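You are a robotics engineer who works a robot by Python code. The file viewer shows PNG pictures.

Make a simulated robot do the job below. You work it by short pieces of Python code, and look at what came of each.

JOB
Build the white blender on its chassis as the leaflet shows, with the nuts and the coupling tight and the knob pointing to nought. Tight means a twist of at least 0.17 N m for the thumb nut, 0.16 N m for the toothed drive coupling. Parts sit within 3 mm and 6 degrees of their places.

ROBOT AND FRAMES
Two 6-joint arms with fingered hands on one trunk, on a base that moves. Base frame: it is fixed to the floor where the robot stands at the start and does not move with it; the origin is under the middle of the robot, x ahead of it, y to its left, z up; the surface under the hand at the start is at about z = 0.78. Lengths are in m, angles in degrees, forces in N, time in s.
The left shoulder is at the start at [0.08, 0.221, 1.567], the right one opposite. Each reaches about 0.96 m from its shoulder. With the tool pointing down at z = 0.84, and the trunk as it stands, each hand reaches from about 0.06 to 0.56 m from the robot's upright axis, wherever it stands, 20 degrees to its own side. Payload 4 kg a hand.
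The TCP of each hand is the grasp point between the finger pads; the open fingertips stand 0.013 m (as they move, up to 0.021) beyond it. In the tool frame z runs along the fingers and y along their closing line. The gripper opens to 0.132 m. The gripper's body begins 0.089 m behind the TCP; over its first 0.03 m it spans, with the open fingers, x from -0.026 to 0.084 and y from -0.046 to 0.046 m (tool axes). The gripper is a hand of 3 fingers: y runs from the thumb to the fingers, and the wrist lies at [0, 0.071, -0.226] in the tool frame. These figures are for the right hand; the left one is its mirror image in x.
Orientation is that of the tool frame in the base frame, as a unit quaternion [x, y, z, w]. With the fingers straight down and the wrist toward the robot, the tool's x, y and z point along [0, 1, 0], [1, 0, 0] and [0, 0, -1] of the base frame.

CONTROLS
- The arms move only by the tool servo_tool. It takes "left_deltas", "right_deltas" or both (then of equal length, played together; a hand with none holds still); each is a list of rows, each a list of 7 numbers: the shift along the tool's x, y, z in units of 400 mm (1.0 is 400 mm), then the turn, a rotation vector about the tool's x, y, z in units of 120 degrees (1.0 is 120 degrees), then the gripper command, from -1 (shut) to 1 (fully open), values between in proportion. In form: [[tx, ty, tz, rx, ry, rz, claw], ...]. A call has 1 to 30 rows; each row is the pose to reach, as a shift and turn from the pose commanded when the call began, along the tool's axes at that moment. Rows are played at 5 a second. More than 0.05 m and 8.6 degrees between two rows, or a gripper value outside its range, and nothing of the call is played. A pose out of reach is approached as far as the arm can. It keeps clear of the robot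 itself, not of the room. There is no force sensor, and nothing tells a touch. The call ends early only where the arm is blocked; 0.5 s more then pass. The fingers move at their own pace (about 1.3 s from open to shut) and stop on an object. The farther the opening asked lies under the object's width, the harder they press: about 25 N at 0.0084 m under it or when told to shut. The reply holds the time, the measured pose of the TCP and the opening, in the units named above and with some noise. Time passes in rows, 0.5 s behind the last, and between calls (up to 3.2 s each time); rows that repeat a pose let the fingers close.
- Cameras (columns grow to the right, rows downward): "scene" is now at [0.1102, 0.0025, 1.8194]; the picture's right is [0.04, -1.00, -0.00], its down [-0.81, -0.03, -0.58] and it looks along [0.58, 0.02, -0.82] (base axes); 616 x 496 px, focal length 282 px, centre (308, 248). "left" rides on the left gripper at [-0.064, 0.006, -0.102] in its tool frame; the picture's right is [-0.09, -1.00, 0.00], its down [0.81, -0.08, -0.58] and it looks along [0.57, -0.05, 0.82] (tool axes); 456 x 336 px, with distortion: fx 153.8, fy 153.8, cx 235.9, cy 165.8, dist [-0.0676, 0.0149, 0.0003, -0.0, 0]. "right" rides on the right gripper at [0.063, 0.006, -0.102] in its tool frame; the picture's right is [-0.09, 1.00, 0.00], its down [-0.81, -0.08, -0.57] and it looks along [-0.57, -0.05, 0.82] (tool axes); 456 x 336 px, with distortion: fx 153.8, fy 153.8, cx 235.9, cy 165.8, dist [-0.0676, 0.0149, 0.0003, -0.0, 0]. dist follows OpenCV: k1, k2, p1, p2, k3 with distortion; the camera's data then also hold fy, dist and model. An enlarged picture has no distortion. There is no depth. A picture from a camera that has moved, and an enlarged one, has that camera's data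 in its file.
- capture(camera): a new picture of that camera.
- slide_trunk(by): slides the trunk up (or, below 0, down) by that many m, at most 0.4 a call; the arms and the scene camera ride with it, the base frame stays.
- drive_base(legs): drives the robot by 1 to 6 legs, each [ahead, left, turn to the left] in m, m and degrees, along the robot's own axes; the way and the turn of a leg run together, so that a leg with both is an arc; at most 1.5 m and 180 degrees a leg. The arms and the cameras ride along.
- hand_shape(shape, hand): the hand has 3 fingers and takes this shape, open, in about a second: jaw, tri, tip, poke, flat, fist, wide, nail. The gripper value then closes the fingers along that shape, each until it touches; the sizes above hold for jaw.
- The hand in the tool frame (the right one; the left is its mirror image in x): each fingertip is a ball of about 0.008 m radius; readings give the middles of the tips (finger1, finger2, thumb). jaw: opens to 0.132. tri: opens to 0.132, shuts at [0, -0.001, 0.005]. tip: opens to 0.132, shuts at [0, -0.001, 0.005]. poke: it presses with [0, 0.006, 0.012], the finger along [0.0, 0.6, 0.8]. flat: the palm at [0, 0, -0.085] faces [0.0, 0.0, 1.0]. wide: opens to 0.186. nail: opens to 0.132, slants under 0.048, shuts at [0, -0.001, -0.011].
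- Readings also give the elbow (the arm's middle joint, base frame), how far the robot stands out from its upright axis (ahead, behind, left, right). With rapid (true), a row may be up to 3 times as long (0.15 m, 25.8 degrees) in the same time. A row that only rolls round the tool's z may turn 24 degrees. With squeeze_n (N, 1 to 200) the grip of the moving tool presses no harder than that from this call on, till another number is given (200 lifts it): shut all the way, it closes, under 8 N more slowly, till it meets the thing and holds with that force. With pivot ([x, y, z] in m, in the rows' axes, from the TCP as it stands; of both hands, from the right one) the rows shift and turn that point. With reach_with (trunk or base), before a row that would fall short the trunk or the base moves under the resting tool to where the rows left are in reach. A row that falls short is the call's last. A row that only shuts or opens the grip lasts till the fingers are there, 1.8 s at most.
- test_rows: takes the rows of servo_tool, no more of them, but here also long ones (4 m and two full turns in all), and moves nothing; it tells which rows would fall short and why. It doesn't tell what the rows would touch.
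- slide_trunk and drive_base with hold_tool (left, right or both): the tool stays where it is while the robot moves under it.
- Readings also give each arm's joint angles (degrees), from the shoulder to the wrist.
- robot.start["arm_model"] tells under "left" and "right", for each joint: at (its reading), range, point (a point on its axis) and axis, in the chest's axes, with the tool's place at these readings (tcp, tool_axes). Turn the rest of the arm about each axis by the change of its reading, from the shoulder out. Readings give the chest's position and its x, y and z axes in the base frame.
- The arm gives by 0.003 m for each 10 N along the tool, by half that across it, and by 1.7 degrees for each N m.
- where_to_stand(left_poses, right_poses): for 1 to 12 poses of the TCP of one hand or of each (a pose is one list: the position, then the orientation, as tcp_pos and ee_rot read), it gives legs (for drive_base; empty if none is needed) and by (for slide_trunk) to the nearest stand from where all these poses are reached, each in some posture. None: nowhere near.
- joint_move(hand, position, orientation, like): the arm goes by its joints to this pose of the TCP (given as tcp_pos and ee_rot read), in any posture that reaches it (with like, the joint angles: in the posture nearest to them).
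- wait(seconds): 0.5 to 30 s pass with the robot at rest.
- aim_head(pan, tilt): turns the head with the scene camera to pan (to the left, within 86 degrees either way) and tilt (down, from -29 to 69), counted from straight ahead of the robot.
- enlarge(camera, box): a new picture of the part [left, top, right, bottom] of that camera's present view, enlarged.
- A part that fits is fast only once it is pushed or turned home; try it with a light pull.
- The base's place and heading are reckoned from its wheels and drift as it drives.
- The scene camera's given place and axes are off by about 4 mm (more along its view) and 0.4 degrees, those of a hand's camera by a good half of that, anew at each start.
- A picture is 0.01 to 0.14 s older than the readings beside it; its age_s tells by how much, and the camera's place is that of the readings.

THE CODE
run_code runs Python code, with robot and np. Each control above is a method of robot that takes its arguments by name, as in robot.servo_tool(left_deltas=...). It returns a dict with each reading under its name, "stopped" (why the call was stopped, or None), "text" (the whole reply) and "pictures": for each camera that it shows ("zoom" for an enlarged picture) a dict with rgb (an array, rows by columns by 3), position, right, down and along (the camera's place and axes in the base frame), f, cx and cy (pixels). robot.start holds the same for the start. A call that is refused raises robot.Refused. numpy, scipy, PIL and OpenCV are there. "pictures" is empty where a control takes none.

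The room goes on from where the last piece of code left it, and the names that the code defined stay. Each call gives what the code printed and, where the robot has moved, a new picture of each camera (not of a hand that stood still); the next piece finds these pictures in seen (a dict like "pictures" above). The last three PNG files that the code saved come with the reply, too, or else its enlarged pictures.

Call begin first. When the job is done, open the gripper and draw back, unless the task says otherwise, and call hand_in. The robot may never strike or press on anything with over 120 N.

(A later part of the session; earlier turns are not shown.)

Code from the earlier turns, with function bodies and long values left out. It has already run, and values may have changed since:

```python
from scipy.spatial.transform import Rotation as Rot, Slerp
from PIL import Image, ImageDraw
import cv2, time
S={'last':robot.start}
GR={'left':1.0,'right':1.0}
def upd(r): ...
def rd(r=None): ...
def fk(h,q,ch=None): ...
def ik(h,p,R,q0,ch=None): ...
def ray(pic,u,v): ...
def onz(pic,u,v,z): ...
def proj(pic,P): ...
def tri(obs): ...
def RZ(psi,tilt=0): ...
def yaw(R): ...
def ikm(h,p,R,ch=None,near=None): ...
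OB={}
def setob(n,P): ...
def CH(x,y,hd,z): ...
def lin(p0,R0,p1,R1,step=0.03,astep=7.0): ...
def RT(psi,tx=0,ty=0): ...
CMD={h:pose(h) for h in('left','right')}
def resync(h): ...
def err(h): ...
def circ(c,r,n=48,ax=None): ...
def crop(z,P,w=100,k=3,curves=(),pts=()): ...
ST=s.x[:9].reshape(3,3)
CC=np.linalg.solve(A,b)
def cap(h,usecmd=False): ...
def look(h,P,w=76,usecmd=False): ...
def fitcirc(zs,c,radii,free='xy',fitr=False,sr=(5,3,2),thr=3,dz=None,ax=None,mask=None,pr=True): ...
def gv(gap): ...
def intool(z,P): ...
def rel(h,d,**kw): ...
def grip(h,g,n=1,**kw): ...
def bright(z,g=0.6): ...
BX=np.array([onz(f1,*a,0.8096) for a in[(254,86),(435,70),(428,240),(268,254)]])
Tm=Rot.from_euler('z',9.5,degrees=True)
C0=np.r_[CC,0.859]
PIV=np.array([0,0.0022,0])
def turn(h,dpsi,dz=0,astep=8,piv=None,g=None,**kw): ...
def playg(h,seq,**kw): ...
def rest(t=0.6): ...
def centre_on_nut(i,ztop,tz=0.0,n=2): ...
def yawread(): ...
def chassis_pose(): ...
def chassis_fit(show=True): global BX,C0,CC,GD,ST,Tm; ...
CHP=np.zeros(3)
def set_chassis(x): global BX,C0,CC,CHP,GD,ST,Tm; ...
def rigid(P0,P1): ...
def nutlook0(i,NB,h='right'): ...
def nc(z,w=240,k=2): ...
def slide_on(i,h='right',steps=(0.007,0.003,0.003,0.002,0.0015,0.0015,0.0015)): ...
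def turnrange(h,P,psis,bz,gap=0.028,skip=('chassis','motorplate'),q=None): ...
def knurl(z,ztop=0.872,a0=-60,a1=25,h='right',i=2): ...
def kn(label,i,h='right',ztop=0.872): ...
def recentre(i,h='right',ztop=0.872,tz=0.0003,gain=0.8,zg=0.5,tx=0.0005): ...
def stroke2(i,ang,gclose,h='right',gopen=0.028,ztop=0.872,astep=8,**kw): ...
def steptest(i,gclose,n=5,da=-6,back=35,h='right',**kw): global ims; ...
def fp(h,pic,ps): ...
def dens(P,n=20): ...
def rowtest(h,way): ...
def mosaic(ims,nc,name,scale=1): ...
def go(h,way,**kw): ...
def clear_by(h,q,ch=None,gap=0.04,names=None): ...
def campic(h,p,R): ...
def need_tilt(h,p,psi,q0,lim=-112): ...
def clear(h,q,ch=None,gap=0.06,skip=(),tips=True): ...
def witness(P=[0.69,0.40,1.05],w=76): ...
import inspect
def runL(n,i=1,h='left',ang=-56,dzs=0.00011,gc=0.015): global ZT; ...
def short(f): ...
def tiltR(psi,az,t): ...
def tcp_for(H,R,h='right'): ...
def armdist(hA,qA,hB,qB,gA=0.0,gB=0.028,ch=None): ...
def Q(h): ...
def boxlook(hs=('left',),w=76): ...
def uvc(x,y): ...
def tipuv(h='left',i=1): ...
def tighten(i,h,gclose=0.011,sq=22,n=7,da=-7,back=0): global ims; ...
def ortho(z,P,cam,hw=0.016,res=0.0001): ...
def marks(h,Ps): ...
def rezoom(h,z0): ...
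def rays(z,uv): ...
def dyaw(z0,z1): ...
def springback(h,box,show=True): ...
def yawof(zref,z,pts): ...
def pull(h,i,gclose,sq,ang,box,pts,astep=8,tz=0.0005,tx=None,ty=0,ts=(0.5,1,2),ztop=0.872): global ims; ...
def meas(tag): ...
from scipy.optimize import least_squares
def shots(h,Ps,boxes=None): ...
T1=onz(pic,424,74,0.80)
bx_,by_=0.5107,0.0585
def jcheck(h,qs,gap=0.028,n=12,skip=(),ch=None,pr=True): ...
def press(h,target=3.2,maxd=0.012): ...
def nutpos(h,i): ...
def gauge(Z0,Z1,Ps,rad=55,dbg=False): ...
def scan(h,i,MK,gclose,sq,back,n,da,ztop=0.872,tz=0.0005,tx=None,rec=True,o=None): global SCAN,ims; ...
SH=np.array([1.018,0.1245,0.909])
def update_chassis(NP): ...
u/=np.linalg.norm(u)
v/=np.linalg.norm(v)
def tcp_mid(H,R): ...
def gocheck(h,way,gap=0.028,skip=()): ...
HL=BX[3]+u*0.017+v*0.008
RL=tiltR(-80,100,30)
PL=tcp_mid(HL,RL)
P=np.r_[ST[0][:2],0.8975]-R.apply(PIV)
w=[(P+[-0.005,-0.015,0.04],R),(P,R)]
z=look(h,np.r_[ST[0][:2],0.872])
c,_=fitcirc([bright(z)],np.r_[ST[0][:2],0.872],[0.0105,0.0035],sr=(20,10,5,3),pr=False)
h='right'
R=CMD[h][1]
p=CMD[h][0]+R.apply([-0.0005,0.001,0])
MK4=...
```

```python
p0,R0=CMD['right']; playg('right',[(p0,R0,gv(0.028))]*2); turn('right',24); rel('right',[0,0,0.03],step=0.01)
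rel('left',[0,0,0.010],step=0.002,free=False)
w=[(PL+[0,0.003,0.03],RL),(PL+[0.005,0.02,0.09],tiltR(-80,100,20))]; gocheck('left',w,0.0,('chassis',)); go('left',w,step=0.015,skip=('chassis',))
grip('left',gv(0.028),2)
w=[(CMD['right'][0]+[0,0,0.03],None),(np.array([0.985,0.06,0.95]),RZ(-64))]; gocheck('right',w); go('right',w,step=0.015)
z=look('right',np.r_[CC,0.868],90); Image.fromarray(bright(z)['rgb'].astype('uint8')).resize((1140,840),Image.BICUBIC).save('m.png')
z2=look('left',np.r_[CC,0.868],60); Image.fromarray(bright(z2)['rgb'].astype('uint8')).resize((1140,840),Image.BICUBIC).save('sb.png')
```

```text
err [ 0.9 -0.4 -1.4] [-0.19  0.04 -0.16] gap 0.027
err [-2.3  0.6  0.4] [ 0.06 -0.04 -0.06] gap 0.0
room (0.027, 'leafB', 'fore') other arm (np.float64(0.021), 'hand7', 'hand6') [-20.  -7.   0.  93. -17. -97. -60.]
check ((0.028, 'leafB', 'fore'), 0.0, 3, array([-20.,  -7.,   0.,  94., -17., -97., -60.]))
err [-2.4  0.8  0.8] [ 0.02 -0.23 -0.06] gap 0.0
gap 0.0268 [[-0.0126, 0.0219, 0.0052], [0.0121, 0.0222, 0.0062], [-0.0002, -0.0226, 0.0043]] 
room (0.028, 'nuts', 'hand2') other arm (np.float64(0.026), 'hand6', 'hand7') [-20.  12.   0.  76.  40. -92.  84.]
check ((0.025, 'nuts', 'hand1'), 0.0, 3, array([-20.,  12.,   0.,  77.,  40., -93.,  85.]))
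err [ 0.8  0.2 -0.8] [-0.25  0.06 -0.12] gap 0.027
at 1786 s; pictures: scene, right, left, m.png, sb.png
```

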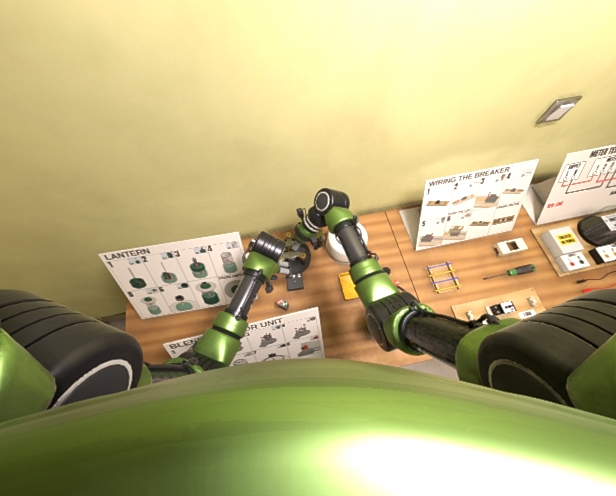

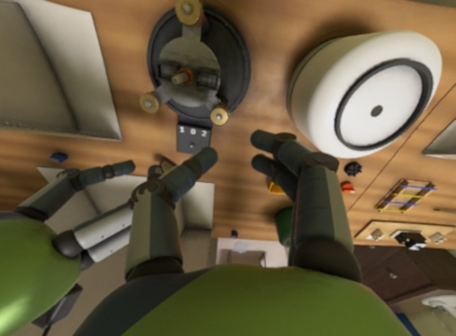

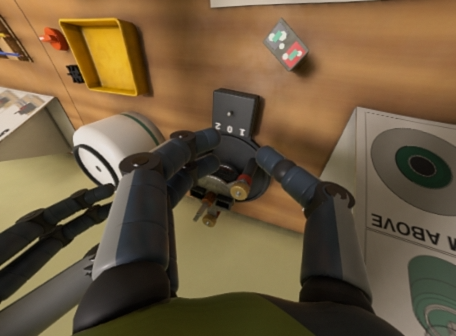

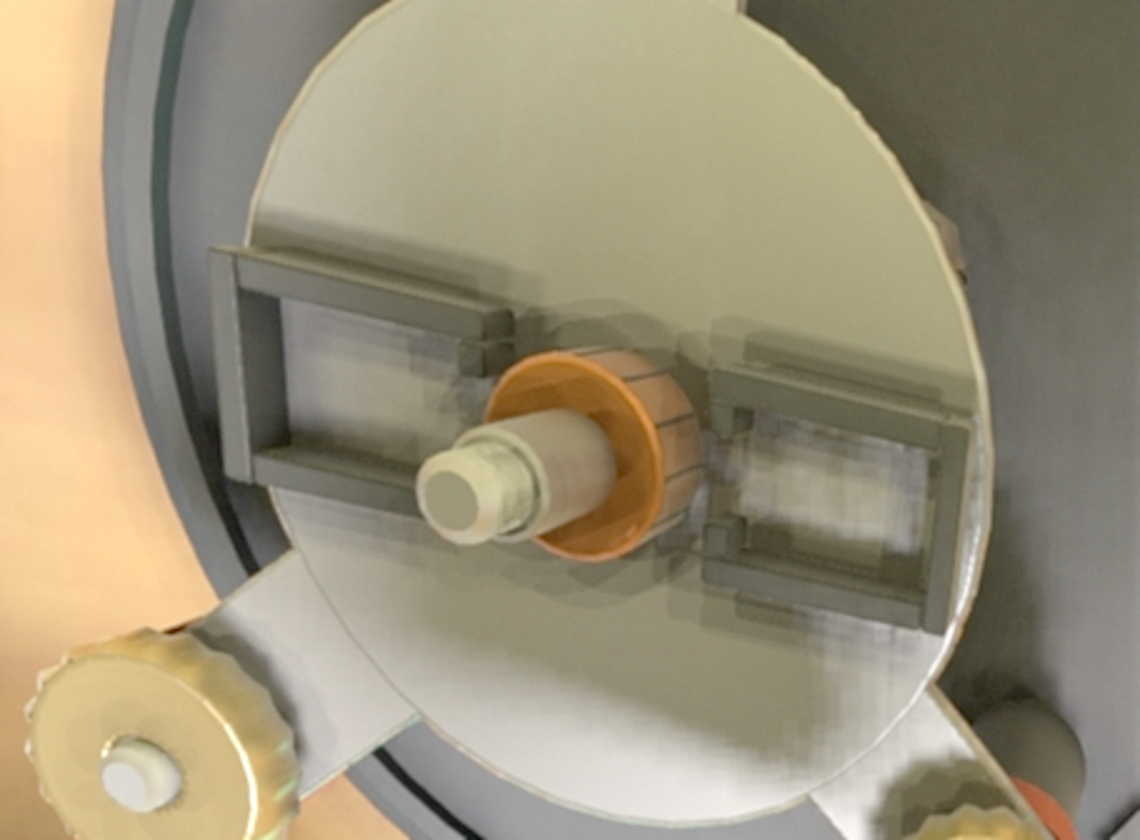

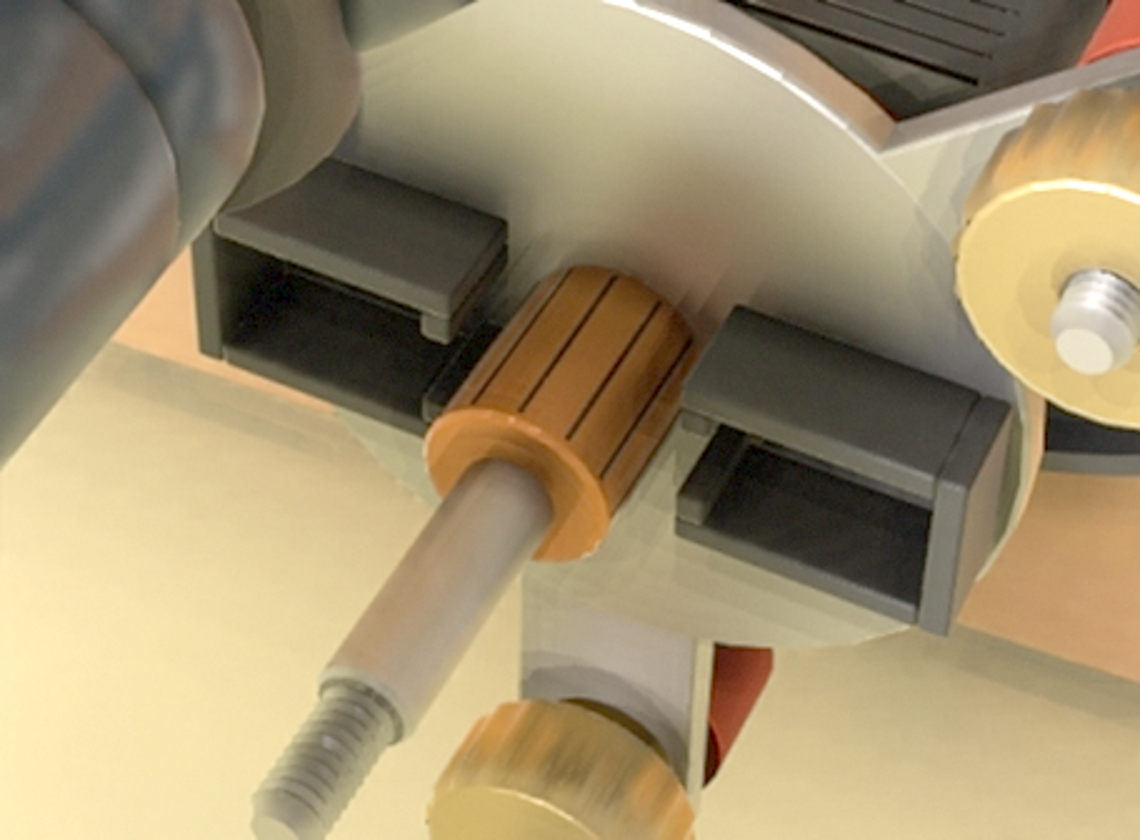

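```python
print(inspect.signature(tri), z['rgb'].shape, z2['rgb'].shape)
def s(p,pic,W=1140,H=840): return ((p[0]+0.5)*pic['rgb'].shape[1]/W-0.5,(p[1]+0.5)*pic['rgb'].shape[0]/H-0.5)
def tri2(a,pa,b,pb):
    o1,o2=np.array(a['position']),np.array(b['position']); d1=rays(a,np.array([pa]))[0]; d2=rays(b,np.array([pb]))[0]
    t=np.linalg.lstsq(np.c_[d1,-d2],o2-o1,rcond=None)[0]; P1=o1+d1*t[0]; P2=o2+d2*t[1]; return (P1+P2)/2,round(np.linalg.norm(P1-P2)*1000,1)
for a,b in [((210,248),(948,635)),((228,478),(968,482)),((970,425),(200,352)),((450,494),(292,828)),((485,312),(678,530))]:
    print(tri2(z,s(a,z),z2,s(b,z2)))
for zz in (0.871,):
    pts={'Lfo':(210,248),'Lno':(228,478),'Lfi':(238,285),'Lni':(252,452),'Lfe':(485,312),'Llip_f':(460,343),'Llip_f2':(460,372),'Rfo':(970,425),'Rno':(945,632),'Rfi':(940,449),'Rni':(922,597),'Rfe':(715,367),'Rne':(703,580),'Rlipf':(737,408),'Rlipf2':(733,432),'Rlipn':(733,552),'Rlipn2':(735,523)}
    for k,p in pts.items():
        P=onz(z,*s(p,z),zz); print(k,P,(Tm.inv().apply(P-C0)*1000).round(1))
```

```text
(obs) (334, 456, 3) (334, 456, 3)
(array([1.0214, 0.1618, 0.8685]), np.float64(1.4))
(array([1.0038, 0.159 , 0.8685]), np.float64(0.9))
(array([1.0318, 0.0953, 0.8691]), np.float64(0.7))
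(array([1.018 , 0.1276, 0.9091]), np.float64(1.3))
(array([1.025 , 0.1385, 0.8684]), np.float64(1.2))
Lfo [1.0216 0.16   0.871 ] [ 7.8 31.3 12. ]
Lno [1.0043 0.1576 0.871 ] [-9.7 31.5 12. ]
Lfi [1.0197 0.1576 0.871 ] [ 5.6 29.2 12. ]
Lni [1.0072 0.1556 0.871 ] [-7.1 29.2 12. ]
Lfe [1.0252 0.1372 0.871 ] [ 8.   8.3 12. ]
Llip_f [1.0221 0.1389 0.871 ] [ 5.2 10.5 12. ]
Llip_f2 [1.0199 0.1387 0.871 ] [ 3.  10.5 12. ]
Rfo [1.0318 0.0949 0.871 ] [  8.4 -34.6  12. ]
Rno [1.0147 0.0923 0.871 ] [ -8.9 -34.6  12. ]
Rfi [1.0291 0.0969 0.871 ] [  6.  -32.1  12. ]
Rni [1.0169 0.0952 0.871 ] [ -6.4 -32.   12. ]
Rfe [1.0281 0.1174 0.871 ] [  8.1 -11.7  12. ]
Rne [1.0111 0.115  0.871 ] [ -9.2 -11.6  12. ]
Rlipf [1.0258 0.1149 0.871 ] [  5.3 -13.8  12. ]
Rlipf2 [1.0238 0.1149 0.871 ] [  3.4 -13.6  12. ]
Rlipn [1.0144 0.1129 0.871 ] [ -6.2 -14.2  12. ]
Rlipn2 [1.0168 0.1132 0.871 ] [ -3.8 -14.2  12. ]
at 1786 s; pictures: none, as the robot has not moved
```

```python
for k,p in pts.items():
    P=onz(z,*s(p,z),0.8686); print(k,P,(Tm.inv().apply(P-C0)*1000).round(1))
ZH=z
B1=np.array([0.635,-0.07,0.79])
a=look('right',B1,40); b=look('right',np.array([0.7625,0.3826,0.79]),40)
mosaic([bright(a)['rgb'].astype('uint8'),bright(b)['rgb'].astype('uint8')],2,'m.png'); print(onz(a,228,167,0.79))
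print([ (j['range']) for j in robot.start['arm_model']['right']['joints']] if 'joints' in robot.start['arm_model']['right'] else robot.start['arm_model']['right'])
print([l for l in S['last']['text'].split('\n') if 'stand' in l])
for psi in range(-180,180,30):
    q,e=ikm('right',B1+[0,0,0.01],RZ(psi)); print(psi,q.round(),round(e,1),clear('right',q,None,0.03,(),True))
```

```text
Lfo [1.0212 0.161  0.8686] [ 7.6 32.4  9.6]
Lno [1.0037 0.1585 0.8686] [-10.1  32.5   9.6]
Lfi [1.0193 0.1585 0.8686] [ 5.3 30.2  9.6]
Lni [1.0066 0.1566 0.8686] [-7.5 30.2  9.6]
Lfe [1.0249 0.1379 0.8686] [7.8 9.  9.6]
Llip_f [1.0218 0.1397 0.8686] [ 5.  11.2  9.6]
Llip_f2 [1.0196 0.1394 0.8686] [ 2.8 11.3  9.6]
Rfo [1.0316 0.095  0.8686] [  8.2 -34.4   9.6]
Rno [1.0143 0.0924 0.8686] [ -9.3 -34.4   9.6]
Rfi [1.0288 0.0971 0.8686] [  5.7 -31.9   9.6]
Rni [1.0165 0.0954 0.8686] [ -6.7 -31.8   9.6]
Rfe [1.0279 0.1179 0.8686] [  7.9 -11.2   9.6]
Rne [1.0106 0.1154 0.8686] [ -9.6 -11.1   9.6]
Rlipf [1.0255 0.1153 0.8686] [  5.1 -13.4   9.6]
Rlipf2 [1.0235 0.1153 0.8686] [  3.2 -13.1   9.6]
Rlipn [1.0139 0.1132 0.8686] [ -6.6 -13.8   9.6]
Rlipn2 [1.0164 0.1136 0.8686] [ -4.2 -13.8   9.6]
[ 0.6329 -0.0697  0.79  ]
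{'at': [8.34, 45.87, 0.0, 30.75, -5.93, -116.06, -9.03], 'range': [[-107.0, 107.0], [-66.0, 124.0], [0.0, 0.0], [2.0, 147.0], [-164.0, 164.0], [-115.0, 115.0], [-172.0, 172.0]], 'point': [[0.0737, -0.2204, 0.1041], [0.0741, -0.2204, 0.0005], [0.1543, -0.2322, -0.0776], [0.3674, -0.2634, -0.2323], [0.4643, -0.2775, -0.2942], [0.6884, -0.3104, -0.3472], [0.6437, -0.3104, -0.4011]], 'axis': [[0.0037, -0.0003, -1.0], [-0.145, -0.9894, -0.0003], [0.0, 0.0, 0.0], [-0.145, -0.9894, -0.0003], [0.9634, -0.1412, -0.2279], [-0.121, -0.9876, 0.1004], [-0.6381, -0.0001, -0.7699]], 'slides': [False, False, False, False, False, False, False], 'tcp': [0.619, -0.3104, -0.5732], 'tool_axes': [[0.0001, 1.0, -0.0002], [1.0, -0.0001, 0.0061], [0.0061, -0.0002, -1.0]]}
['stands out: [0.564, 0.29, 0.313, 0.313]']
-180 [ 76. -52.   0.  89.  61. -45.  56.] 0.0 (0.046, 'leafB', 'hand15')
-150 [ 77. -49.   0.  90.  43. -63.  46.] 0.0 (0.039, 'lantern', 'hand16')
-120 [ -67.  -40.    0.   91.  -21.  -12. -154.] 0.0 (0.023, 'leafB', 'hand6')
-90 [-23. -37.   0.  90.  52. -49.  79.] 0.0 (0.014, 'leafB', 'hand6')
-60 [-20. -33.   0.  89.  42. -71.  60.] 0.0 (0.024, 'lantern', 'hand19')
-30 [-27. -29.   0.  88.  33. -84.  46.] 0.0 (0.008, 'leafB', 'hand16')
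0 [-38. -26.   0.  86.  23. -94.  32.] 0.0 (0.019, 'leafB', 'hand16')
30 [-49. -23.   0.  85.  12. -99.  17.] 0.0 (0.012, 'leafB', 'hand19')
60 [ -61.  -23.    0.   84.    1. -102.    1.] 0.0 (0.014, 'leafB', 'hand7')
90 [ -74.  -23.    0.   85.  -11. -100.  -15.] 0.0 (0.014, 'leafB', 'hand8')
120 [ 95. -56.   0.  86. 102. -22.  49.] 0.0 (0.019, 'leafB', 'hand8')
150 [ 84. -54.   0.  87.  79. -32.  57.] 0.0 (0.037, 'leafB', 'hand5')
at 1786 s; pictures: m.png
```

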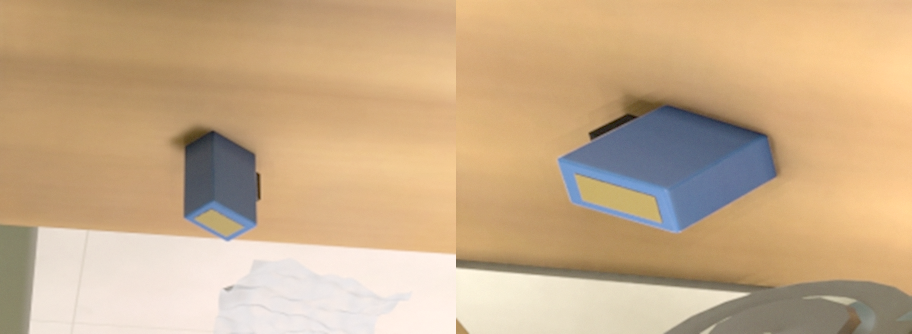

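```python
def boxmeas(pic,bot,top,zt=0.782):
    Bm=np.array([onz(pic,*p,zt) for p in bot]); best=min((np.sum((np.array([onz(pic,*p,zz)[:2] for p in top[:len(bot)]])-Bm[:,:2])**2),zz) for zz in np.arange(0.79,0.82,0.0002))
    T=np.array([onz(pic,*p,best[1]) for p in top]); print(Bm,best,T)
    for k in range(4): d=T[(k+1)%4]-T[k]; print(' side',round(np.linalg.norm(d)*1000,1),'dir',round(np.degrees(np.arctan2(d[1],d[0])),1))
    return T
T_1=boxmeas(a,[(185,146),(212,131),(255,153)],[(184,218),(217,201),(256,223),(228,240)])
T_2=boxmeas(b,[(210,104),(311,135),(322,174)],[(102,157),(211,190),(224,234),(116,203)])
print(T_1.mean(0),T_2.mean(0))
for zz in (0.786,0.79): print(onz(a,260,174,zz),onz(a,260,198,zz+0.006),onz(b,172,114,zz),onz(b,133,133,zz+0.006))
```

```text
[[ 0.6263 -0.0592  0.782 ]
 [ 0.6358 -0.0639  0.782 ]
 [ 0.6297 -0.0791  0.782 ]] (np.float64(2.845083263712415e-06), np.float64(0.8027999999999986)) [[ 0.6256 -0.0595  0.8028]
 [ 0.6365 -0.0652  0.8028]
 [ 0.6298 -0.079   0.8028]
 [ 0.6192 -0.0747  0.8028]]
 side 12.3 dir -27.4
 side 15.3 dir -115.8
 side 11.5 dir 158.1
 side 16.5 dir 67.0
[[0.7717 0.3893 0.782 ]
 [0.7701 0.3721 0.782 ]
 [0.7598 0.3726 0.782 ]] (np.float64(1.4829593603958236e-06), np.float64(0.8031999999999986)) [[0.7721 0.3889 0.8032]
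 [0.7703 0.3717 0.8032]
 [0.7588 0.3725 0.8032]
 [0.7603 0.3901 0.8032]]
 side 17.3 dir -96.0
 side 11.5 dir 175.6
 side 17.6 dir 85.1
 side 11.8 dir -5.8
[ 0.6278 -0.0696  0.8028] [0.7654 0.3808 0.8032]
[ 0.6265 -0.0817  0.786 ] [ 0.6245 -0.0824  0.792 ] [0.7704 0.3928 0.786 ] [0.7687 0.3946 0.792 ]
[ 0.6327 -0.0793  0.79  ] [ 0.6309 -0.0799  0.796 ] [0.7745 0.3882 0.79  ] [0.7729 0.3899 0.796 ]
at 1786 s; pictures: none, as the robot has not moved
```

```python
B1=np.array([0.6278,-0.0696,0.803]); B2=np.array([0.7654,0.3808,0.803]); A1=-114.; A2=84.5
HD=9.5+CHP[2]; print(HD)
HOL={'L':C0+Tm.apply([0,0.0225,0]),'R':C0+Tm.apply([0,-0.0225,0])}
print('at holders')
for h,k in (('right','R'),('left','L'),('right','L'),('left','R')):
    for near in ([-20,0,0,70,-20,-30,-150],[-20,0,0,70,20,-30,150],[-20,0,0,70,160,30,30],[-20,0,0,70,-160,30,-30]):
        q,e=ik(h,np.r_[HOL[k][:2],0.882],RZ(HD+180),near)
        if e<0.5: print(h,k,q.round(),clear_by(h,q,None,0.02,['leafB','leafL','wall','shaft','nuts','cover']))
print('pick')
for dx in (0,-0.08,-0.15,-0.2):
  for dy in (0,0.1,-0.1):
    ch=CH(bx_+dx,by_+dy,0,1.584)
    q,e=ikm('left',B2+[0,0,0.001],RZ(A2-90),ch,near=[0,0,0,70,0,-100,0]); s1='L %s %.0f %s'%(q.round(),e,clear('left',q,ch,0.024,(),True))
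    out=[]
    for psi in (A1+90,A1-90):
        q,e=ikm('right',B1+[0,0,0.001],RZ(psi),ch,near=[0,0,0,70,0,-90,0]); out.append('R%d %s %.0f %s'%(psi,q.round(),e,clear('right',q,ch,0.024,(),True)))
    print(dx,dy,s1,*out,sep=' | ')
```

```text
8.399309038623327
at holders
right R [ -35.   13.    0.   63.  -25.  -42. -140.] {'leafB': (67, 'fore'), 'leafL': (120, 'hand15'), 'wall': (71, 'hand6'), 'shaft': (2, 'hand2'), 'nuts': (0, 'hand1'), 'cover': (100, 'hand1')}
right R [-35.  13.   0.  63. 155.  42.  40.] {'leafB': (67, 'fore'), 'leafL': (120, 'hand15'), 'wall': (71, 'hand6'), 'shaft': (2, 'hand2'), 'nuts': (0, 'hand1'), 'cover': (100, 'hand1')}
left L [ -21.    3.    0.   76.  -26.  -46. -137.] {'leafB': (55, 'fore'), 'leafL': (38, 'hand16'), 'wall': (69, 'hand6'), 'shaft': (2, 'hand1'), 'nuts': (0, 'hand2'), 'cover': (145, 'hand1')}
left L [-21.   3.   0.  76. 154.  46.  43.] {'leafB': (55, 'fore'), 'leafL': (38, 'hand16'), 'wall': (69, 'hand6'), 'shaft': (2, 'hand1'), 'nuts': (0, 'hand2'), 'cover': (145, 'hand1')}
right L [ -40.   18.    0.   57.  -30.  -43. -132.] {'leafB': (69, 'fore'), 'leafL': (75, 'hand15'), 'wall': (69, 'hand6'), 'shaft': (2, 'hand1'), 'nuts': (0, 'hand2'), 'cover': (134, 'hand16')}
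right L [-40.  18.   0.  57. 150.  43.  48.] {'leafB': (69, 'fore'), 'leafL': (75, 'hand15'), 'wall': (69, 'hand6'), 'shaft': (2, 'hand1'), 'nuts': (0, 'hand2'), 'cover': (134, 'hand16')}
left R [ -27.    7.    0.   71.  -30.  -48. -130.] {'leafB': (60, 'fore'), 'leafL': (83, 'hand16'), 'wall': (71, 'hand6'), 'shaft': (2, 'hand2'), 'nuts': (0, 'hand1'), 'cover': (100, 'hand1')}
left R [-27.   7.   0.  71. 150.  48.  50.] {'leafB': (60, 'fore'), 'leafL': (83, 'hand16'), 'wall': (71, 'hand6'), 'shaft': (2, 'hand2'), 'nuts': (0, 'hand1'), 'cover': (100, 'hand1')}
pick
0 | 0 | L [  21.  -10.    0.   75.  -17. -102.  -24.] 0 (0.009, 'leafB', 'fore') | R-24 [-31. -29.   0.  88.  32. -86.  45.] 0 (0.012, 'leafB', 'hand16') | R-204 [-101.  -29.    0.   88.  -32.  -85.  -45.] 0 (0.044, 'leafB', 'hand5')
0 | 0.1 | L [  -1.  -12.    0.   77.   -3. -105.   -4.] 0 (0.01, 'leafB', 'fore') | R-24 [ 19. -31.   0.  89.   3. -98.   4.] 0 (0.012, 'leafB', 'hand16') | R-204 [ 42. -47.   0.  91.  61. -13. 106.] 0 (0.044, 'leafB', 'hand5')
0 | -0.1 | L [ 38.  -2.   0.  67. -27. -96. -39.] 0 (0.012, 'leafB', 'fore') | R-24 [-57. -20.   0.  83.  41. -75.  66.] 0 (0.012, 'leafB', 'hand16') | R-204 [-96. -16.   0.  80. -34. -87. -51.] 0 (0.044, 'leafB', 'hand5')
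-0.08 | 0 | L [  16.    2.    0.   62.  -14. -102.  -20.] 0 (0.01, 'leafB', 'fore') | R-24 [-19. -20.   0.  83.  26. -94.  37.] 0 (0.012, 'leafB', 'hand16') | R-204 [-65. -28.   0.  87. -44. -67. -70.] 0 (0.044, 'leafB', 'hand5')
-0.08 | 0.1 | L [  -1.   -0.    0.   65.   -3. -105.   -4.] 0 (0.01, 'leafB', 'fore') | R-24 [  11.  -21.    0.   83.    8. -102.   12.] 0 (0.012, 'leafB', 'hand16') | R-204 [-21. -37.   0.  91. -52. -35. -97.] 0 (0.044, 'leafB', 'hand5')
-0.08 | -0.1 | L [ 31.   9.   0.  54. -22. -96. -32.] 0 (0.017, 'leafB', 'fore') | R-24 [-41. -13.   0.  77.  36. -85.  56.] 0 (0.012, 'leafB', 'hand16') | R-204 [-76. -15.   0.  79. -40. -76. -66.] 0 (0.044, 'leafB', 'hand5')
-0.15 | 0 | L [ 13.  15.   0.  45. -12. -99. -16.] 0 (0.02, 'leafL', 'hand7') | R-24 [-14. -10.   0.  75.  24. -98.  34.] 0 (0.012, 'leafB', 'hand16') | R-204 [-44. -23.   0.  84. -46. -55. -87.] 0 (0.044, 'leafB', 'hand5')
-0.15 | 0.1 | L [  -1.   12.    0.   49.   -3. -101.   -4.] 0 (0.019, 'leafB', 'fore') | R-24 [   8.  -11.    0.   76.   10. -104.   15.] 0 (0.012, 'leafB', 'hand16') | R-204 [ -10.  -29.    0.   88.  -43.  -32. -115.] 0 (0.044, 'leafB', 'hand5')
-0.15 | -0.1 | L [ 26.  24.   0.  31. -20. -90. -25.] 0 (0.02, 'leafL', 'hand7') | R-24 [-33.  -4.   0.  69.  33. -90.  49.] 0 (0.012, 'leafB', 'hand16') | R-204 [-60. -12.   0.  76. -44. -67. -77.] 0 (0.044, 'leafB', 'hand5')
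-0.2 | 0 | L [ 12.  34.   0.  12. -11. -85. -12.] 0 (0.02, 'leafL', 'hand7') | R-24 [-12.  -3.   0.  68.  22. -99.  32.] 0 (0.012, 'leafB', 'hand16') | R-204 [-35. -17.   0.  81. -45. -50. -96.] 0 (0.044, 'leafB', 'hand5')
-0.2 | 0.1 | L [ -1.  26.   0.  27.  -3. -93.  -4.] 0 (0.02, 'leafL', 'hand7') | R-24 [   7.   -4.    0.   69.   11. -104.   16.] 0 (0.012, 'leafB', 'hand16') | R-204 [  -7.  -22.    0.   84.  -38.  -32. -122.] 0 (0.044, 'leafB', 'hand5')
-0.2 | -0.1 | L [ 24.  35.   0.  12. -18. -81. -21.] 13 (0.031, 'leafL', 'hand7') | R-24 [-28.   3.   0.  62.  31. -91.  45.] 0 (0.012, 'leafB', 'hand16') | R-204 [-51.  -7.   0.  73. -45. -62. -84.] 0 (0.044, 'leafB', 'hand5')
at 1786 s; pictures: none, as the robot has not moved
```

```python
LIM=np.array([[-107,107],[-22,120],[0,0],[8,145],[-160,160],[-113,113],[-168,168]],float)
def segclear(h,a,b,gap,ch,skip,qo,n=None):
    o='right' if h=='left' else 'left'; n=n or max(3,int(np.abs(np.array(b)-a).max()/7)); w=9
    for t in np.linspace(0,1,n+1):
        q=a+(b-a)*t; w=min(w,clear(h,q,ch,gap,skip,True)[0],armdist(h,q,o,qo,gap,0.03,ch)[0]-0.02,fk(h,q,ch)[0][2]-0.80)
    return w
def plan(h,qa,qb,gap=0.03,ch=None,skip=(),want=0.03,tries=120,seed=0):
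    rng=np.random.default_rng(seed); o='right' if h=='left' else 'left'; qo=Q(o); qa=np.array(qa,float); qb=np.array(qb,float)
    best=(segclear(h,qa,qb,gap,ch,skip,qo),[qb]); m=(qa+qb)/2
    want=min(want,segclear(h,qa,qa,gap,ch,skip,qo,1),segclear(h,qb,qb,gap,ch,skip,qo,1))-0.001
    for k in range(tries):
        if best[0]>=want: break
        c=np.clip((best[1][0] if len(best[1])>1 else m)+rng.normal(size=7)*[8,7,0,10,12,10,12],LIM[:,0],LIM[:,1])
        w=segclear(h,qa,c,gap,ch,skip,qo)
        if w>best[0]:
            w=min(w,segclear(h,c,qb,gap,ch,skip,qo))
            if w>best[0]: best=(w,[c,qb])
    print('plan',round(best[0],3),'want',round(want,3),[q.round() for q in best[1]]); return best
chB=CH(bx_-0.13,by_,0,1.584)
for zz in (0.86,0.90,0.94,0.97):
  for tx in (0,-8,-15):
    o=[]
    for ch in (None,chB):
        q,e=ikm('left',np.array([0.775,0.38,zz]),RT(A2-90,tx),ch,near=[10,0,0,70,-10,-100,-16]); o.append((q.round(),round(e,1),clear('left',q,ch,0.028,(),True)))
    print(zz,tx,*o)
for p in ([0.85,-0.06,1.0],[0.88,-0.04,0.98]):
  for ch in (None,chB):
    q,e=ikm('right',np.array(p),RT(-60,-10),ch,near=Q('right')); print(p,q.round(),round(e,1),clear('right',q,ch,0.028,(),True))
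```

```text
0.86 0 (array([  20.,  -13.,    0.,   88.,  -17., -112.,  -26.]), np.float64(0.0), (0.038, 'leafB', 'fore')) (array([  14.,    7.,    0.,   67.,  -13., -112.,  -20.]), np.float64(0.0), (0.04, 'leafL', 'hand7'))
0.86 -8 (array([  23.,  -18.,    0.,   93.,  -15., -104.,  -28.]), np.float64(0.0), (0.037, 'leafB', 'fore')) (array([  15.,    1.,    0.,   75.,  -11., -106.,  -21.]), np.float64(0.0), (0.035, 'leafB', 'fore'))
0.86 -15 (array([ 27., -21.,   0.,  97., -13., -97., -31.]), np.float64(0.0), (0.031, 'leafB', 'hand17')) (array([  17.,   -3.,    0.,   80.,   -9., -101.,  -22.]), np.float64(0.0), (0.03, 'leafB', 'fore'))
0.9 0 (array([  21.,  -16.,    0.,   98.,  -18., -115.,  -29.]), np.float64(8.6), (0.043, 'leafB', 'hand15')) (array([  14.,    3.,    0.,   78.,  -14., -115.,  -22.]), np.float64(14.1), (0.043, 'leafB', 'hand15'))
0.9 -8 (array([  23.,  -19.,    0.,  102.,  -16., -111.,  -30.]), np.float64(0.0), (0.032, 'leafB', 'hand15')) (array([  15.,   -1.,    0.,   84.,  -12., -113.,  -22.]), np.float64(0.0), (0.032, 'leafB', 'hand15'))
0.9 -15 (array([  27.,  -23.,    0.,  105.,  -13., -103.,  -33.]), np.float64(0.0), (0.019, 'leafB', 'hand15')) (array([  17.,   -5.,    0.,   89.,  -10., -107.,  -23.]), np.float64(0.0), (0.019, 'leafB', 'hand15'))
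0.94 0 (array([  22.,  -21.,    0.,  108.,  -19., -115.,  -32.]), np.float64(24.5), (0.027, 'leafB', 'hand15')) (array([  15.,   -3.,    0.,   90.,  -15., -115.,  -25.]), np.float64(35.0), (0.025, 'leafB', 'hand15'))
0.94 -8 (array([  23.,  -21.,    0.,  110.,  -16., -115.,  -32.]), np.float64(4.3), (0.027, 'leafB', 'hand15')) (array([  16.,   -4.,    0.,   94.,  -12., -115.,  -24.]), np.float64(15.1), (0.02, 'leafB', 'hand15'))
0.94 -15 (array([  27.,  -24.,    0.,  112.,  -14., -109.,  -34.]), np.float64(0.0), (0.016, 'leafB', 'hand15')) (array([  17.,   -6.,    0.,   97.,  -10., -114.,  -25.]), np.float64(0.0), (0.016, 'leafB', 'hand15'))
0.97 0 (array([  23.,  -24.,    0.,  114.,  -19., -115.,  -35.]), np.float64(35.6), (0.026, 'leafB', 'hand15')) (array([  15.,   -6.,    0.,   98.,  -15., -115.,  -26.]), np.float64(48.7), (0.02, 'leafB', 'hand15'))
0.97 -8 (array([  24.,  -24.,    0.,  116.,  -17., -115.,  -35.]), np.float64(15.4), (0.028, 'leafB', 'hand15')) (array([  16.,   -7.,    0.,  101.,  -12., -115.,  -26.]), np.float64(28.6), (0.019, 'leafB', 'hand15'))
0.97 -15 (array([  27.,  -25.,    0.,  118.,  -14., -114.,  -35.]), np.float64(0.0), (0.029, 'leafB', 'hand15')) (array([  17.,   -8.,    0.,  103.,  -10., -115.,  -26.]), np.float64(10.8), (0.02, 'leafB', 'hand15'))
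[0.85, -0.06, 1.0] [ -15.  -14.    0.  115.   30. -107.   82.] 0.0 (0.062, 'leafB', 'hand6')
[0.85, -0.06, 1.0] [ -10.    5.    0.   94.   30. -108.   78.] 0.0 (0.062, 'leafB', 'hand6')
[0.88, -0.04, 0.98] [ -17.   -9.    0.  107.   30. -103.   83.] 0.0 (0.081, 'leafB', 'hand15')
[0.88, -0.04, 0.98] [ -12.   10.    0.   84.   29. -103.   77.] 0.0 (0.081, 'leafB', 'hand15')
at 1786 s; pictures: none, as the robot has not moved
```

```python
w=[(np.array([0.94,0.0,0.98]),RT(-62,-5)),(np.array([0.88,-0.04,0.98]),RT(-60,-10))]; gocheck('right',w); go('right',w,step=0.02)
qL1,e=ikm('left',np.array([0.772,0.38,0.865]),RT(A2-90,-4),near=[20,-13,0,88,-17,-110,-26]); print(qL1.round(),e)
for w in ([(np.array([0.86,0.20,0.90]),RT(-60,-4)),(np.array([0.81,0.27,0.89]),RT(-25,-6)),(np.array([0.772,0.38,0.865]),RT(A2-90,-4))],
          [(np.array([0.86,0.20,0.91]),RT(-80,-2)),(np.array([0.80,0.29,0.89]),RT(-70,-2)),(np.array([0.775,0.37,0.87]),RT(-50,-4)),(np.array([0.772,0.38,0.865]),RT(A2-90,-4))],
          [(np.array([0.88,0.17,0.91]),RT(-25,-10)),(np.array([0.80,0.27,0.90]),RT(0,-8)),(np.array([0.772,0.38,0.865]),RT(A2-90,-4))]):
    gocheck('left',w); print(rowtest('left',w)[:200])
b=plan('left',Q('left'),qL1,0.028)
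```

```text
room (0.066, 'nuts', 'hand0') other arm (np.float64(0.031), 'hand6', 'hand7') [ -17.   -9.    0.  107.   30. -103.   83.]
check ((0.069, 'nuts', 'hand0'), 0.0, 4, array([ -17.,   -9.,    0.,  108.,   30., -103.,   83.]))
err [ 1.8 -0.8 -1.8] [ 0.03 -0.02  0.25] gap 0.027
[  22.  -16.    0.   92.  -16. -109.  -28.] 3.4788121907363383e-13
room (0.04, 'leafB', 'fore') other arm (np.float64(0.067), 'hand19', 'hand15') [  22.  -16.    0.   92.  -16. -109.  -28.]
every row is in reach
left fingertips at the last pose, as now bent (base frame): [[0.793, 0.366, 0.862], [0.795, 0.39, 0.861], [0.749, 0.382, 0.86]]
room (0.029, 'leafB', 'hand16') other arm (np.float64(0.054), 'hand19', 'hand15') [  22.  -16.    0.   92.  -16. -109.  -28.]
every row is in reach
left fingertips at the last pose, as now bent (base frame): [[0.793, 0.366, 0.862], [0.795, 0.39, 0.861], [0.749, 0.382, 0.86]]
room (0.031, 'leafB', 'hand15') other arm (np.float64(0.076), 'hand16', 'hand6') [  22.  -16.    0.   92.  -16. -109.  -28.]
every row is in reach
left fingertips at the last pose, as now bent (base frame): [[0.793, 0.366, 0.862], [0.795, 0.39, 0.861], [0.749, 0.382, 0.86]]
plan 0.031 want 0.029 [array([  15.,   -7.,    0.,   97.,   29., -113.,  -76.]), array([  22.,  -16.,    0.,   92.,  -16., -109.,  -28.])]
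at 1788 s; pictures: scene, right
```

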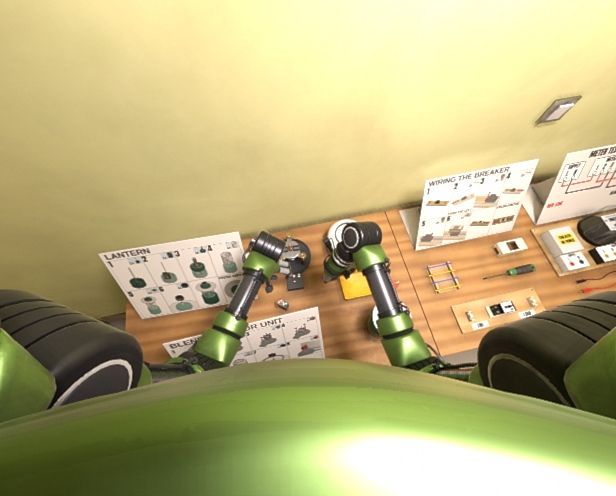

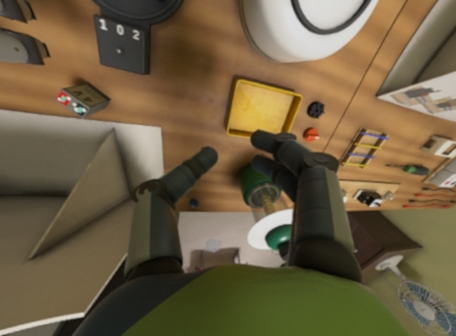

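```python
wL=[(np.array([0.86,0.20,0.90]),RT(-60,-4)),(np.array([0.81,0.27,0.89]),RT(-25,-6)),(np.array([0.772,0.38,0.865]),RT(A2-90,-4))]
go('left',wL,step=0.02,astep=6)
z=look('left',B2,76); 
def brushbox(c,a,top=True,L=0.0174,W=0.0116,H=0.021):
    R=Rot.from_euler('z',a,degrees=True); q=np.array([[1,1],[1,-1],[-1,-1],[-1,1],[1,1]])*[L/2,W/2]
    T=R.apply(np.c_[q,np.zeros(5)])+c; return [T,T-[0,0,H]]
mosaic([crop(bright(z),B2-[0,0,0.008],250,2,brushbox(B2,A2))],1,'m.png')
pic=cap('left'); im=cv2.resize(pic['rgb'].astype('uint8'),None,fx=2.5,fy=2.5)
for n in ('leafB','leafL'):
    uv=proj(pic,OB[n].data[::7]); d=(OB[n].data[::7]-pic['position'])@np.array(pic['along'])
    for (a_,b_),dd in zip(uv,d):
        if dd>0.03 and 0<a_<456 and 0<b_<336: cv2.circle(im,(int(a_*2.5),int(b_*2.5)),1,(255,0,0),-1)
Image.fromarray(im).save('sb.png')
```

```text
check ((0.041, 'leafB', 'fore'), 0.0, 5, array([  22.,  -16.,    0.,   93.,  -17., -109.,  -29.]))
err [-0.3  0.8  0.5] [-0.22 -0.13 -0.11] gap 0.0268
at 1793 s; pictures: scene, left, m.png, sb.png
```

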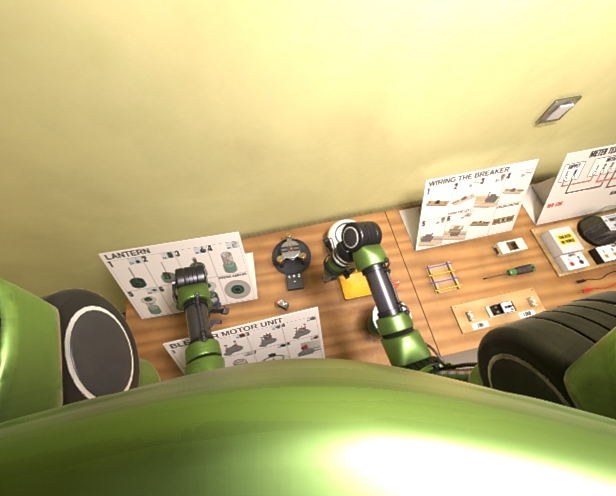

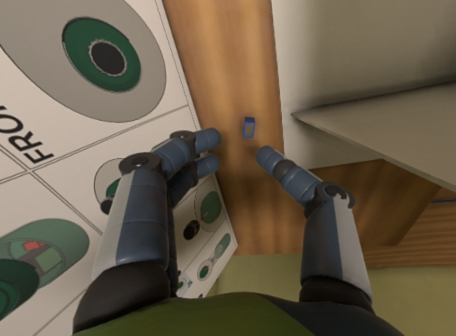

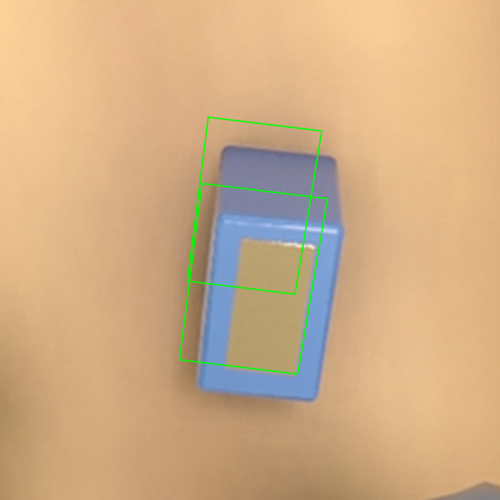

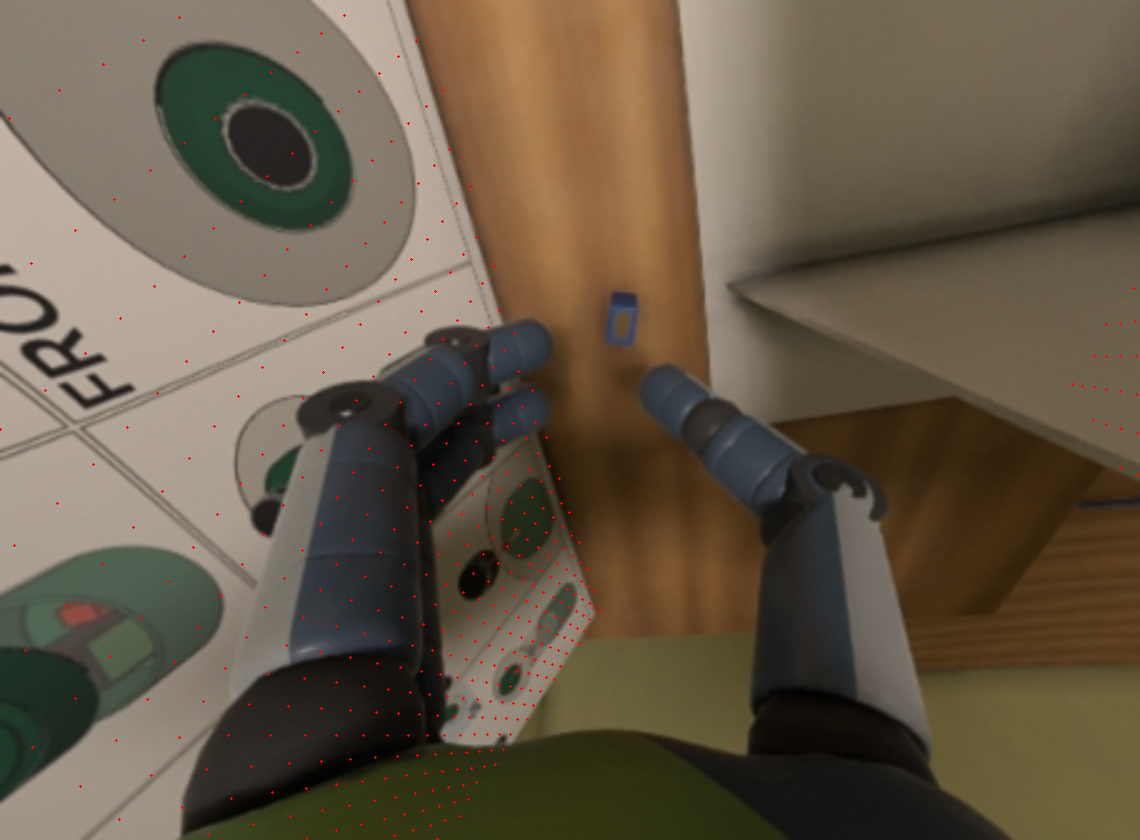

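```python
def onvert(pic,uv,P0,ang):
    n=np.array([-np.sin(np.radians(ang)),np.cos(np.radians(ang)),0]); o=np.array(pic['position']); d=np.array(ray(pic,*uv)); d=d[-1] if d.ndim>1 else d
    return o+d*((P0-o)@n)/(d@n)
S1=onz(pic,728/2.5,288/2.5,0.783); S1b=onvert(pic,(1138/2.5,478/2.5),S1,13.3); print(S1,S1b)
pr=cap('right'); S2=onz(pr,113,128,0.783); S2b=onvert(pr,(30,261),S2,13.3); print(S2,S2b, onz(pr,162,127,0.783))
def tri_pts(a,b,c,d=0.005):
    n=int(max(np.linalg.norm(b-a),np.linalg.norm(c-a))/d)+1; return np.array([a+(b-a)*i/n+(c-a)*j/n for i in range(n+1) for j in range(n+1-i)])
dS=(S2b-S2)
setob('struts',np.vstack([tri_pts(S,S+dS,S+np.array([-0.973,-0.23,0])*0.12) for S in (S1,S2)]))
def fitbrush(z,c,a,bright_=True):
    "fit x,y,angle of the top face to the picture's edges"
    G=bright(z)['rgb'].astype(float); Bl=cv2.GaussianBlur((G[...,2]-G[...,0]).astype('float32'),(0,0),1.2); return Bl
uv0=proj(z,np.array([B2-[0,0,0.008]]))[0]
T=np.array([onz(z,*(uv0+(np.array(p)-250)/2),0.803) for p in [(215,213),(345,225),(319,404),(195,392)]]); print(T,T.mean(0))
d=(T[3]-T[0])+(T[2]-T[1]); print(np.degrees(np.arctan2(d[1],d[0])),np.linalg.norm(d)/2,np.linalg.norm(T[1]-T[0]),np.linalg.norm(T[2]-T[3]))
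B2=T.mean(0); A2=np.degrees(np.arctan2(d[1],d[0]))
for ch in (None,chB):
    q,e=ikm('left',B2+[0,0,0.001],RZ(A2-90),ch,near=Q('left')); print(q.round(),clear_by('left',q,ch,0.024,['leafB','leafL','struts']))
```

```text
[0.7144 0.3709 0.783 ] [0.6762 0.3619 0.9167]
[0.772  0.1258 0.783 ] [0.7093 0.111  0.9867] [0.8037 0.0431 0.783 ]
[[0.7689 0.3745 0.803 ]
 [0.7568 0.3753 0.803 ]
 [0.758  0.3933 0.803 ]
 [0.7702 0.3924 0.803 ]] [0.7635 0.3839 0.803 ]
86.00244921147907 0.01801998557730006 0.012090672710430078 0.012255428625981108
[  22.  -10.    0.   76.  -17. -102.  -24.] {'leafB': (7, 'fore'), 'leafL': (20, 'hand7'), 'struts': (14, 'hand6')}
[  15.   11.    0.   51.  -12. -100.  -17.] {'leafB': (15, 'fore'), 'leafL': (20, 'hand7'), 'struts': (14, 'hand6')}
at 1793 s; pictures: none, as the robot has not moved
```

```python
def drive(legs,hold=None):
    r=upd(robot.drive_base(legs=legs,**({'hold_tool':hold} if hold else {}))); rest(0.8)
    for h in ('left','right'): resync(h)
    print(r['stopped']); rd()
for t in np.linspace(0,1,5):
    ch=CH(bx_-0.13*t,by_,0,1.582)
    print([clear(h,ik(h,*CMD[h],Q(h),ch)[0],ch,0.028,(),True) for h in ('left','right')])
drive([[-0.13,0,0]],'both')
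z=look('left',B2,76); mosaic([crop(bright(z),B2-[0,0,0.008],250,2,brushbox(B2,A2))],1,'m.png')
```

```text
[(0.033, 'struts', 'hand6'), (0.081, 'leafB', 'hand15')]
[(0.033, 'struts', 'hand6'), (0.081, 'leafB', 'hand15')]
[(0.033, 'struts', 'hand6'), (0.081, 'leafB', 'hand15')]
[(0.033, 'struts', 'hand6'), (0.081, 'leafB', 'hand15')]
[(0.033, 'struts', 'hand6'), (0.081, 'leafB', 'hand15')]
None
left [0.7776, 0.3797, 0.8653] [0.74, 0.671, 0.023, 0.028] gap 0.0268 jaw J [14.7, 2.1, 0.0, 75.3, -12.4, -111.1, -21.2]
right [0.8881, -0.0414, 0.9783] [0.962, 0.259, 0.022, 0.084] gap 0.027 jaw J [-12.3, 9.9, 0.0, 85.7, 29.4, -103.7, 77.0]
t 1797.1 stopped None base [0.3835, 0.0588, -0.0] chest [0.3875, 0.0605, 1.5806] trunk [-0.834, 0.006]
at 1797 s; pictures: scene, right, left, m.png
```

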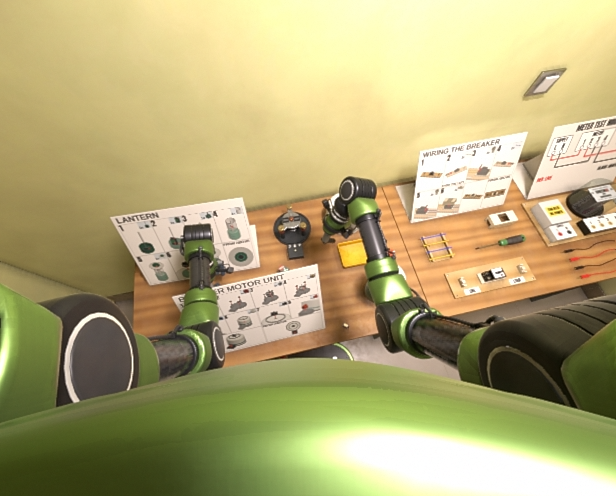

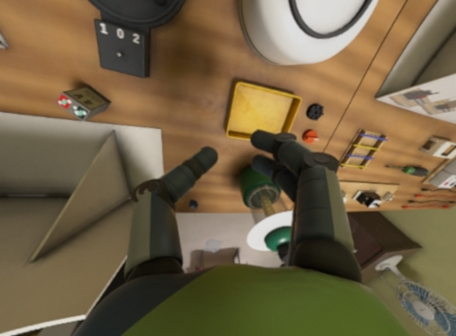

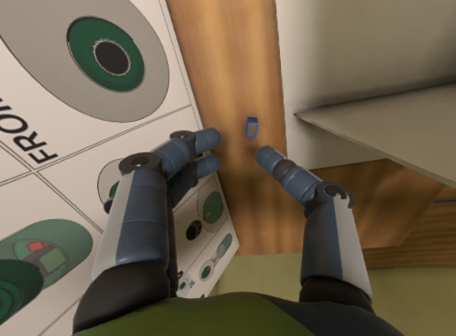

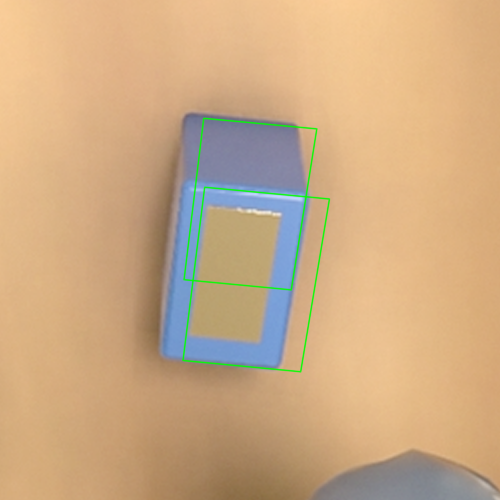

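```python
def blue(z):
    G=z['rgb'].astype('float32'); return cv2.GaussianBlur((G[...,2]-G[...,0])/(G[...,2]+G[...,0]+10),(0,0),1.0)
def plate(z,c):
    "outline (subpixel) of the brass plate nearest to c"
    Bl=blue(z); m=(Bl>0.12).astype('uint8'); cs,hi=cv2.findContours(m,cv2.RETR_CCOMP,cv2.CHAIN_APPROX_NONE); uv=proj(z,np.array([c]))[0]
    H_=[k[:,0] for k,hh in zip(cs,hi[0]) if hh[3]>=0 and cv2.contourArea(k)>300]; k=min(H_,key=lambda k:np.linalg.norm(k.mean(0)-uv)); return k.astype(float)
def platefit(z,c,zz=None,dims=None):
    k=plate(z,c); zz=c[2] if zz is None else zz; o=np.array(z['position']); D=rays(z,k)
    def one(zz):
        P=o+D*((zz-o[2])/D[:,2])[:,None]; (cx,cy),(w,h_),a=cv2.minAreaRect((P[:,:2]*1000).astype('float32'))
        if w<h_: w,h_,a=h_,w,a+90
        def res(x):
            L=Rot.from_euler('z',-x[2],degrees=True).apply(np.c_[P[:,:2]*1000-x[:2],np.zeros(len(P))]); return np.maximum(abs(L[:,0])-x[3]/2,abs(L[:,1])-x[4]/2)
        r=least_squares(res,[cx,cy,a,w,h_],loss='soft_l1',f_scale=0.05); return r.x,np.std(r.fun)
    x,sd=one(zz)
    if dims is not None:
        sc=np.sqrt(dims[0]*dims[1]/(x[3]*x[4])); zz=o[2]+(zz-o[2])*sc; x,sd=one(zz)
    return np.r_[x[:2]/1000,zz],x[2],x[3:].round(2),round(sd,3)
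def near_ang(a,ref): return ref+(a-ref+90)%180-90
c,a,dm,sd=platefit(z,B2); print(c,a,dm,sd); B2=c; A2=near_ang(a,A2); PD=dm
R=RZ(A2-90); P=B2-R.apply([0,0.001,0])
go('left',[(P+[0,0,0.045],RT(A2-90,-1)),(P+[0,0,0.02],R)],g=gv(0.026),step=0.01)
z=look('left',B2,60); c,a,dm,sd=platefit(z,B2); print(c,near_ang(a,A2),dm,sd,intool(z,c)*1000,yaw(z['tool'][1]))
mosaic([crop(bright(z),B2-[0,0,0.004],250,2,brushbox(c,a))],1,'m.png')
```

```text
[0.7654 0.3833 0.803 ] 85.21065334786283 [13.44  7.32] 0.059
check ((0.018, 'struts', 'hand6'), 0.0, 3, array([  15.,    6.,    0.,   62.,  -13., -106.,  -19.]))
err [-0.2  0.4 -1. ] [-0.16  0.17  0.01] gap 0.0254
[0.766 0.383 0.803] 85.15233882817554 [13.31  7.19] 0.037 [-1.3828  2.1593 18.6312] -4.8868890840661185
at 1799 s; pictures: scene, left, m.png
```

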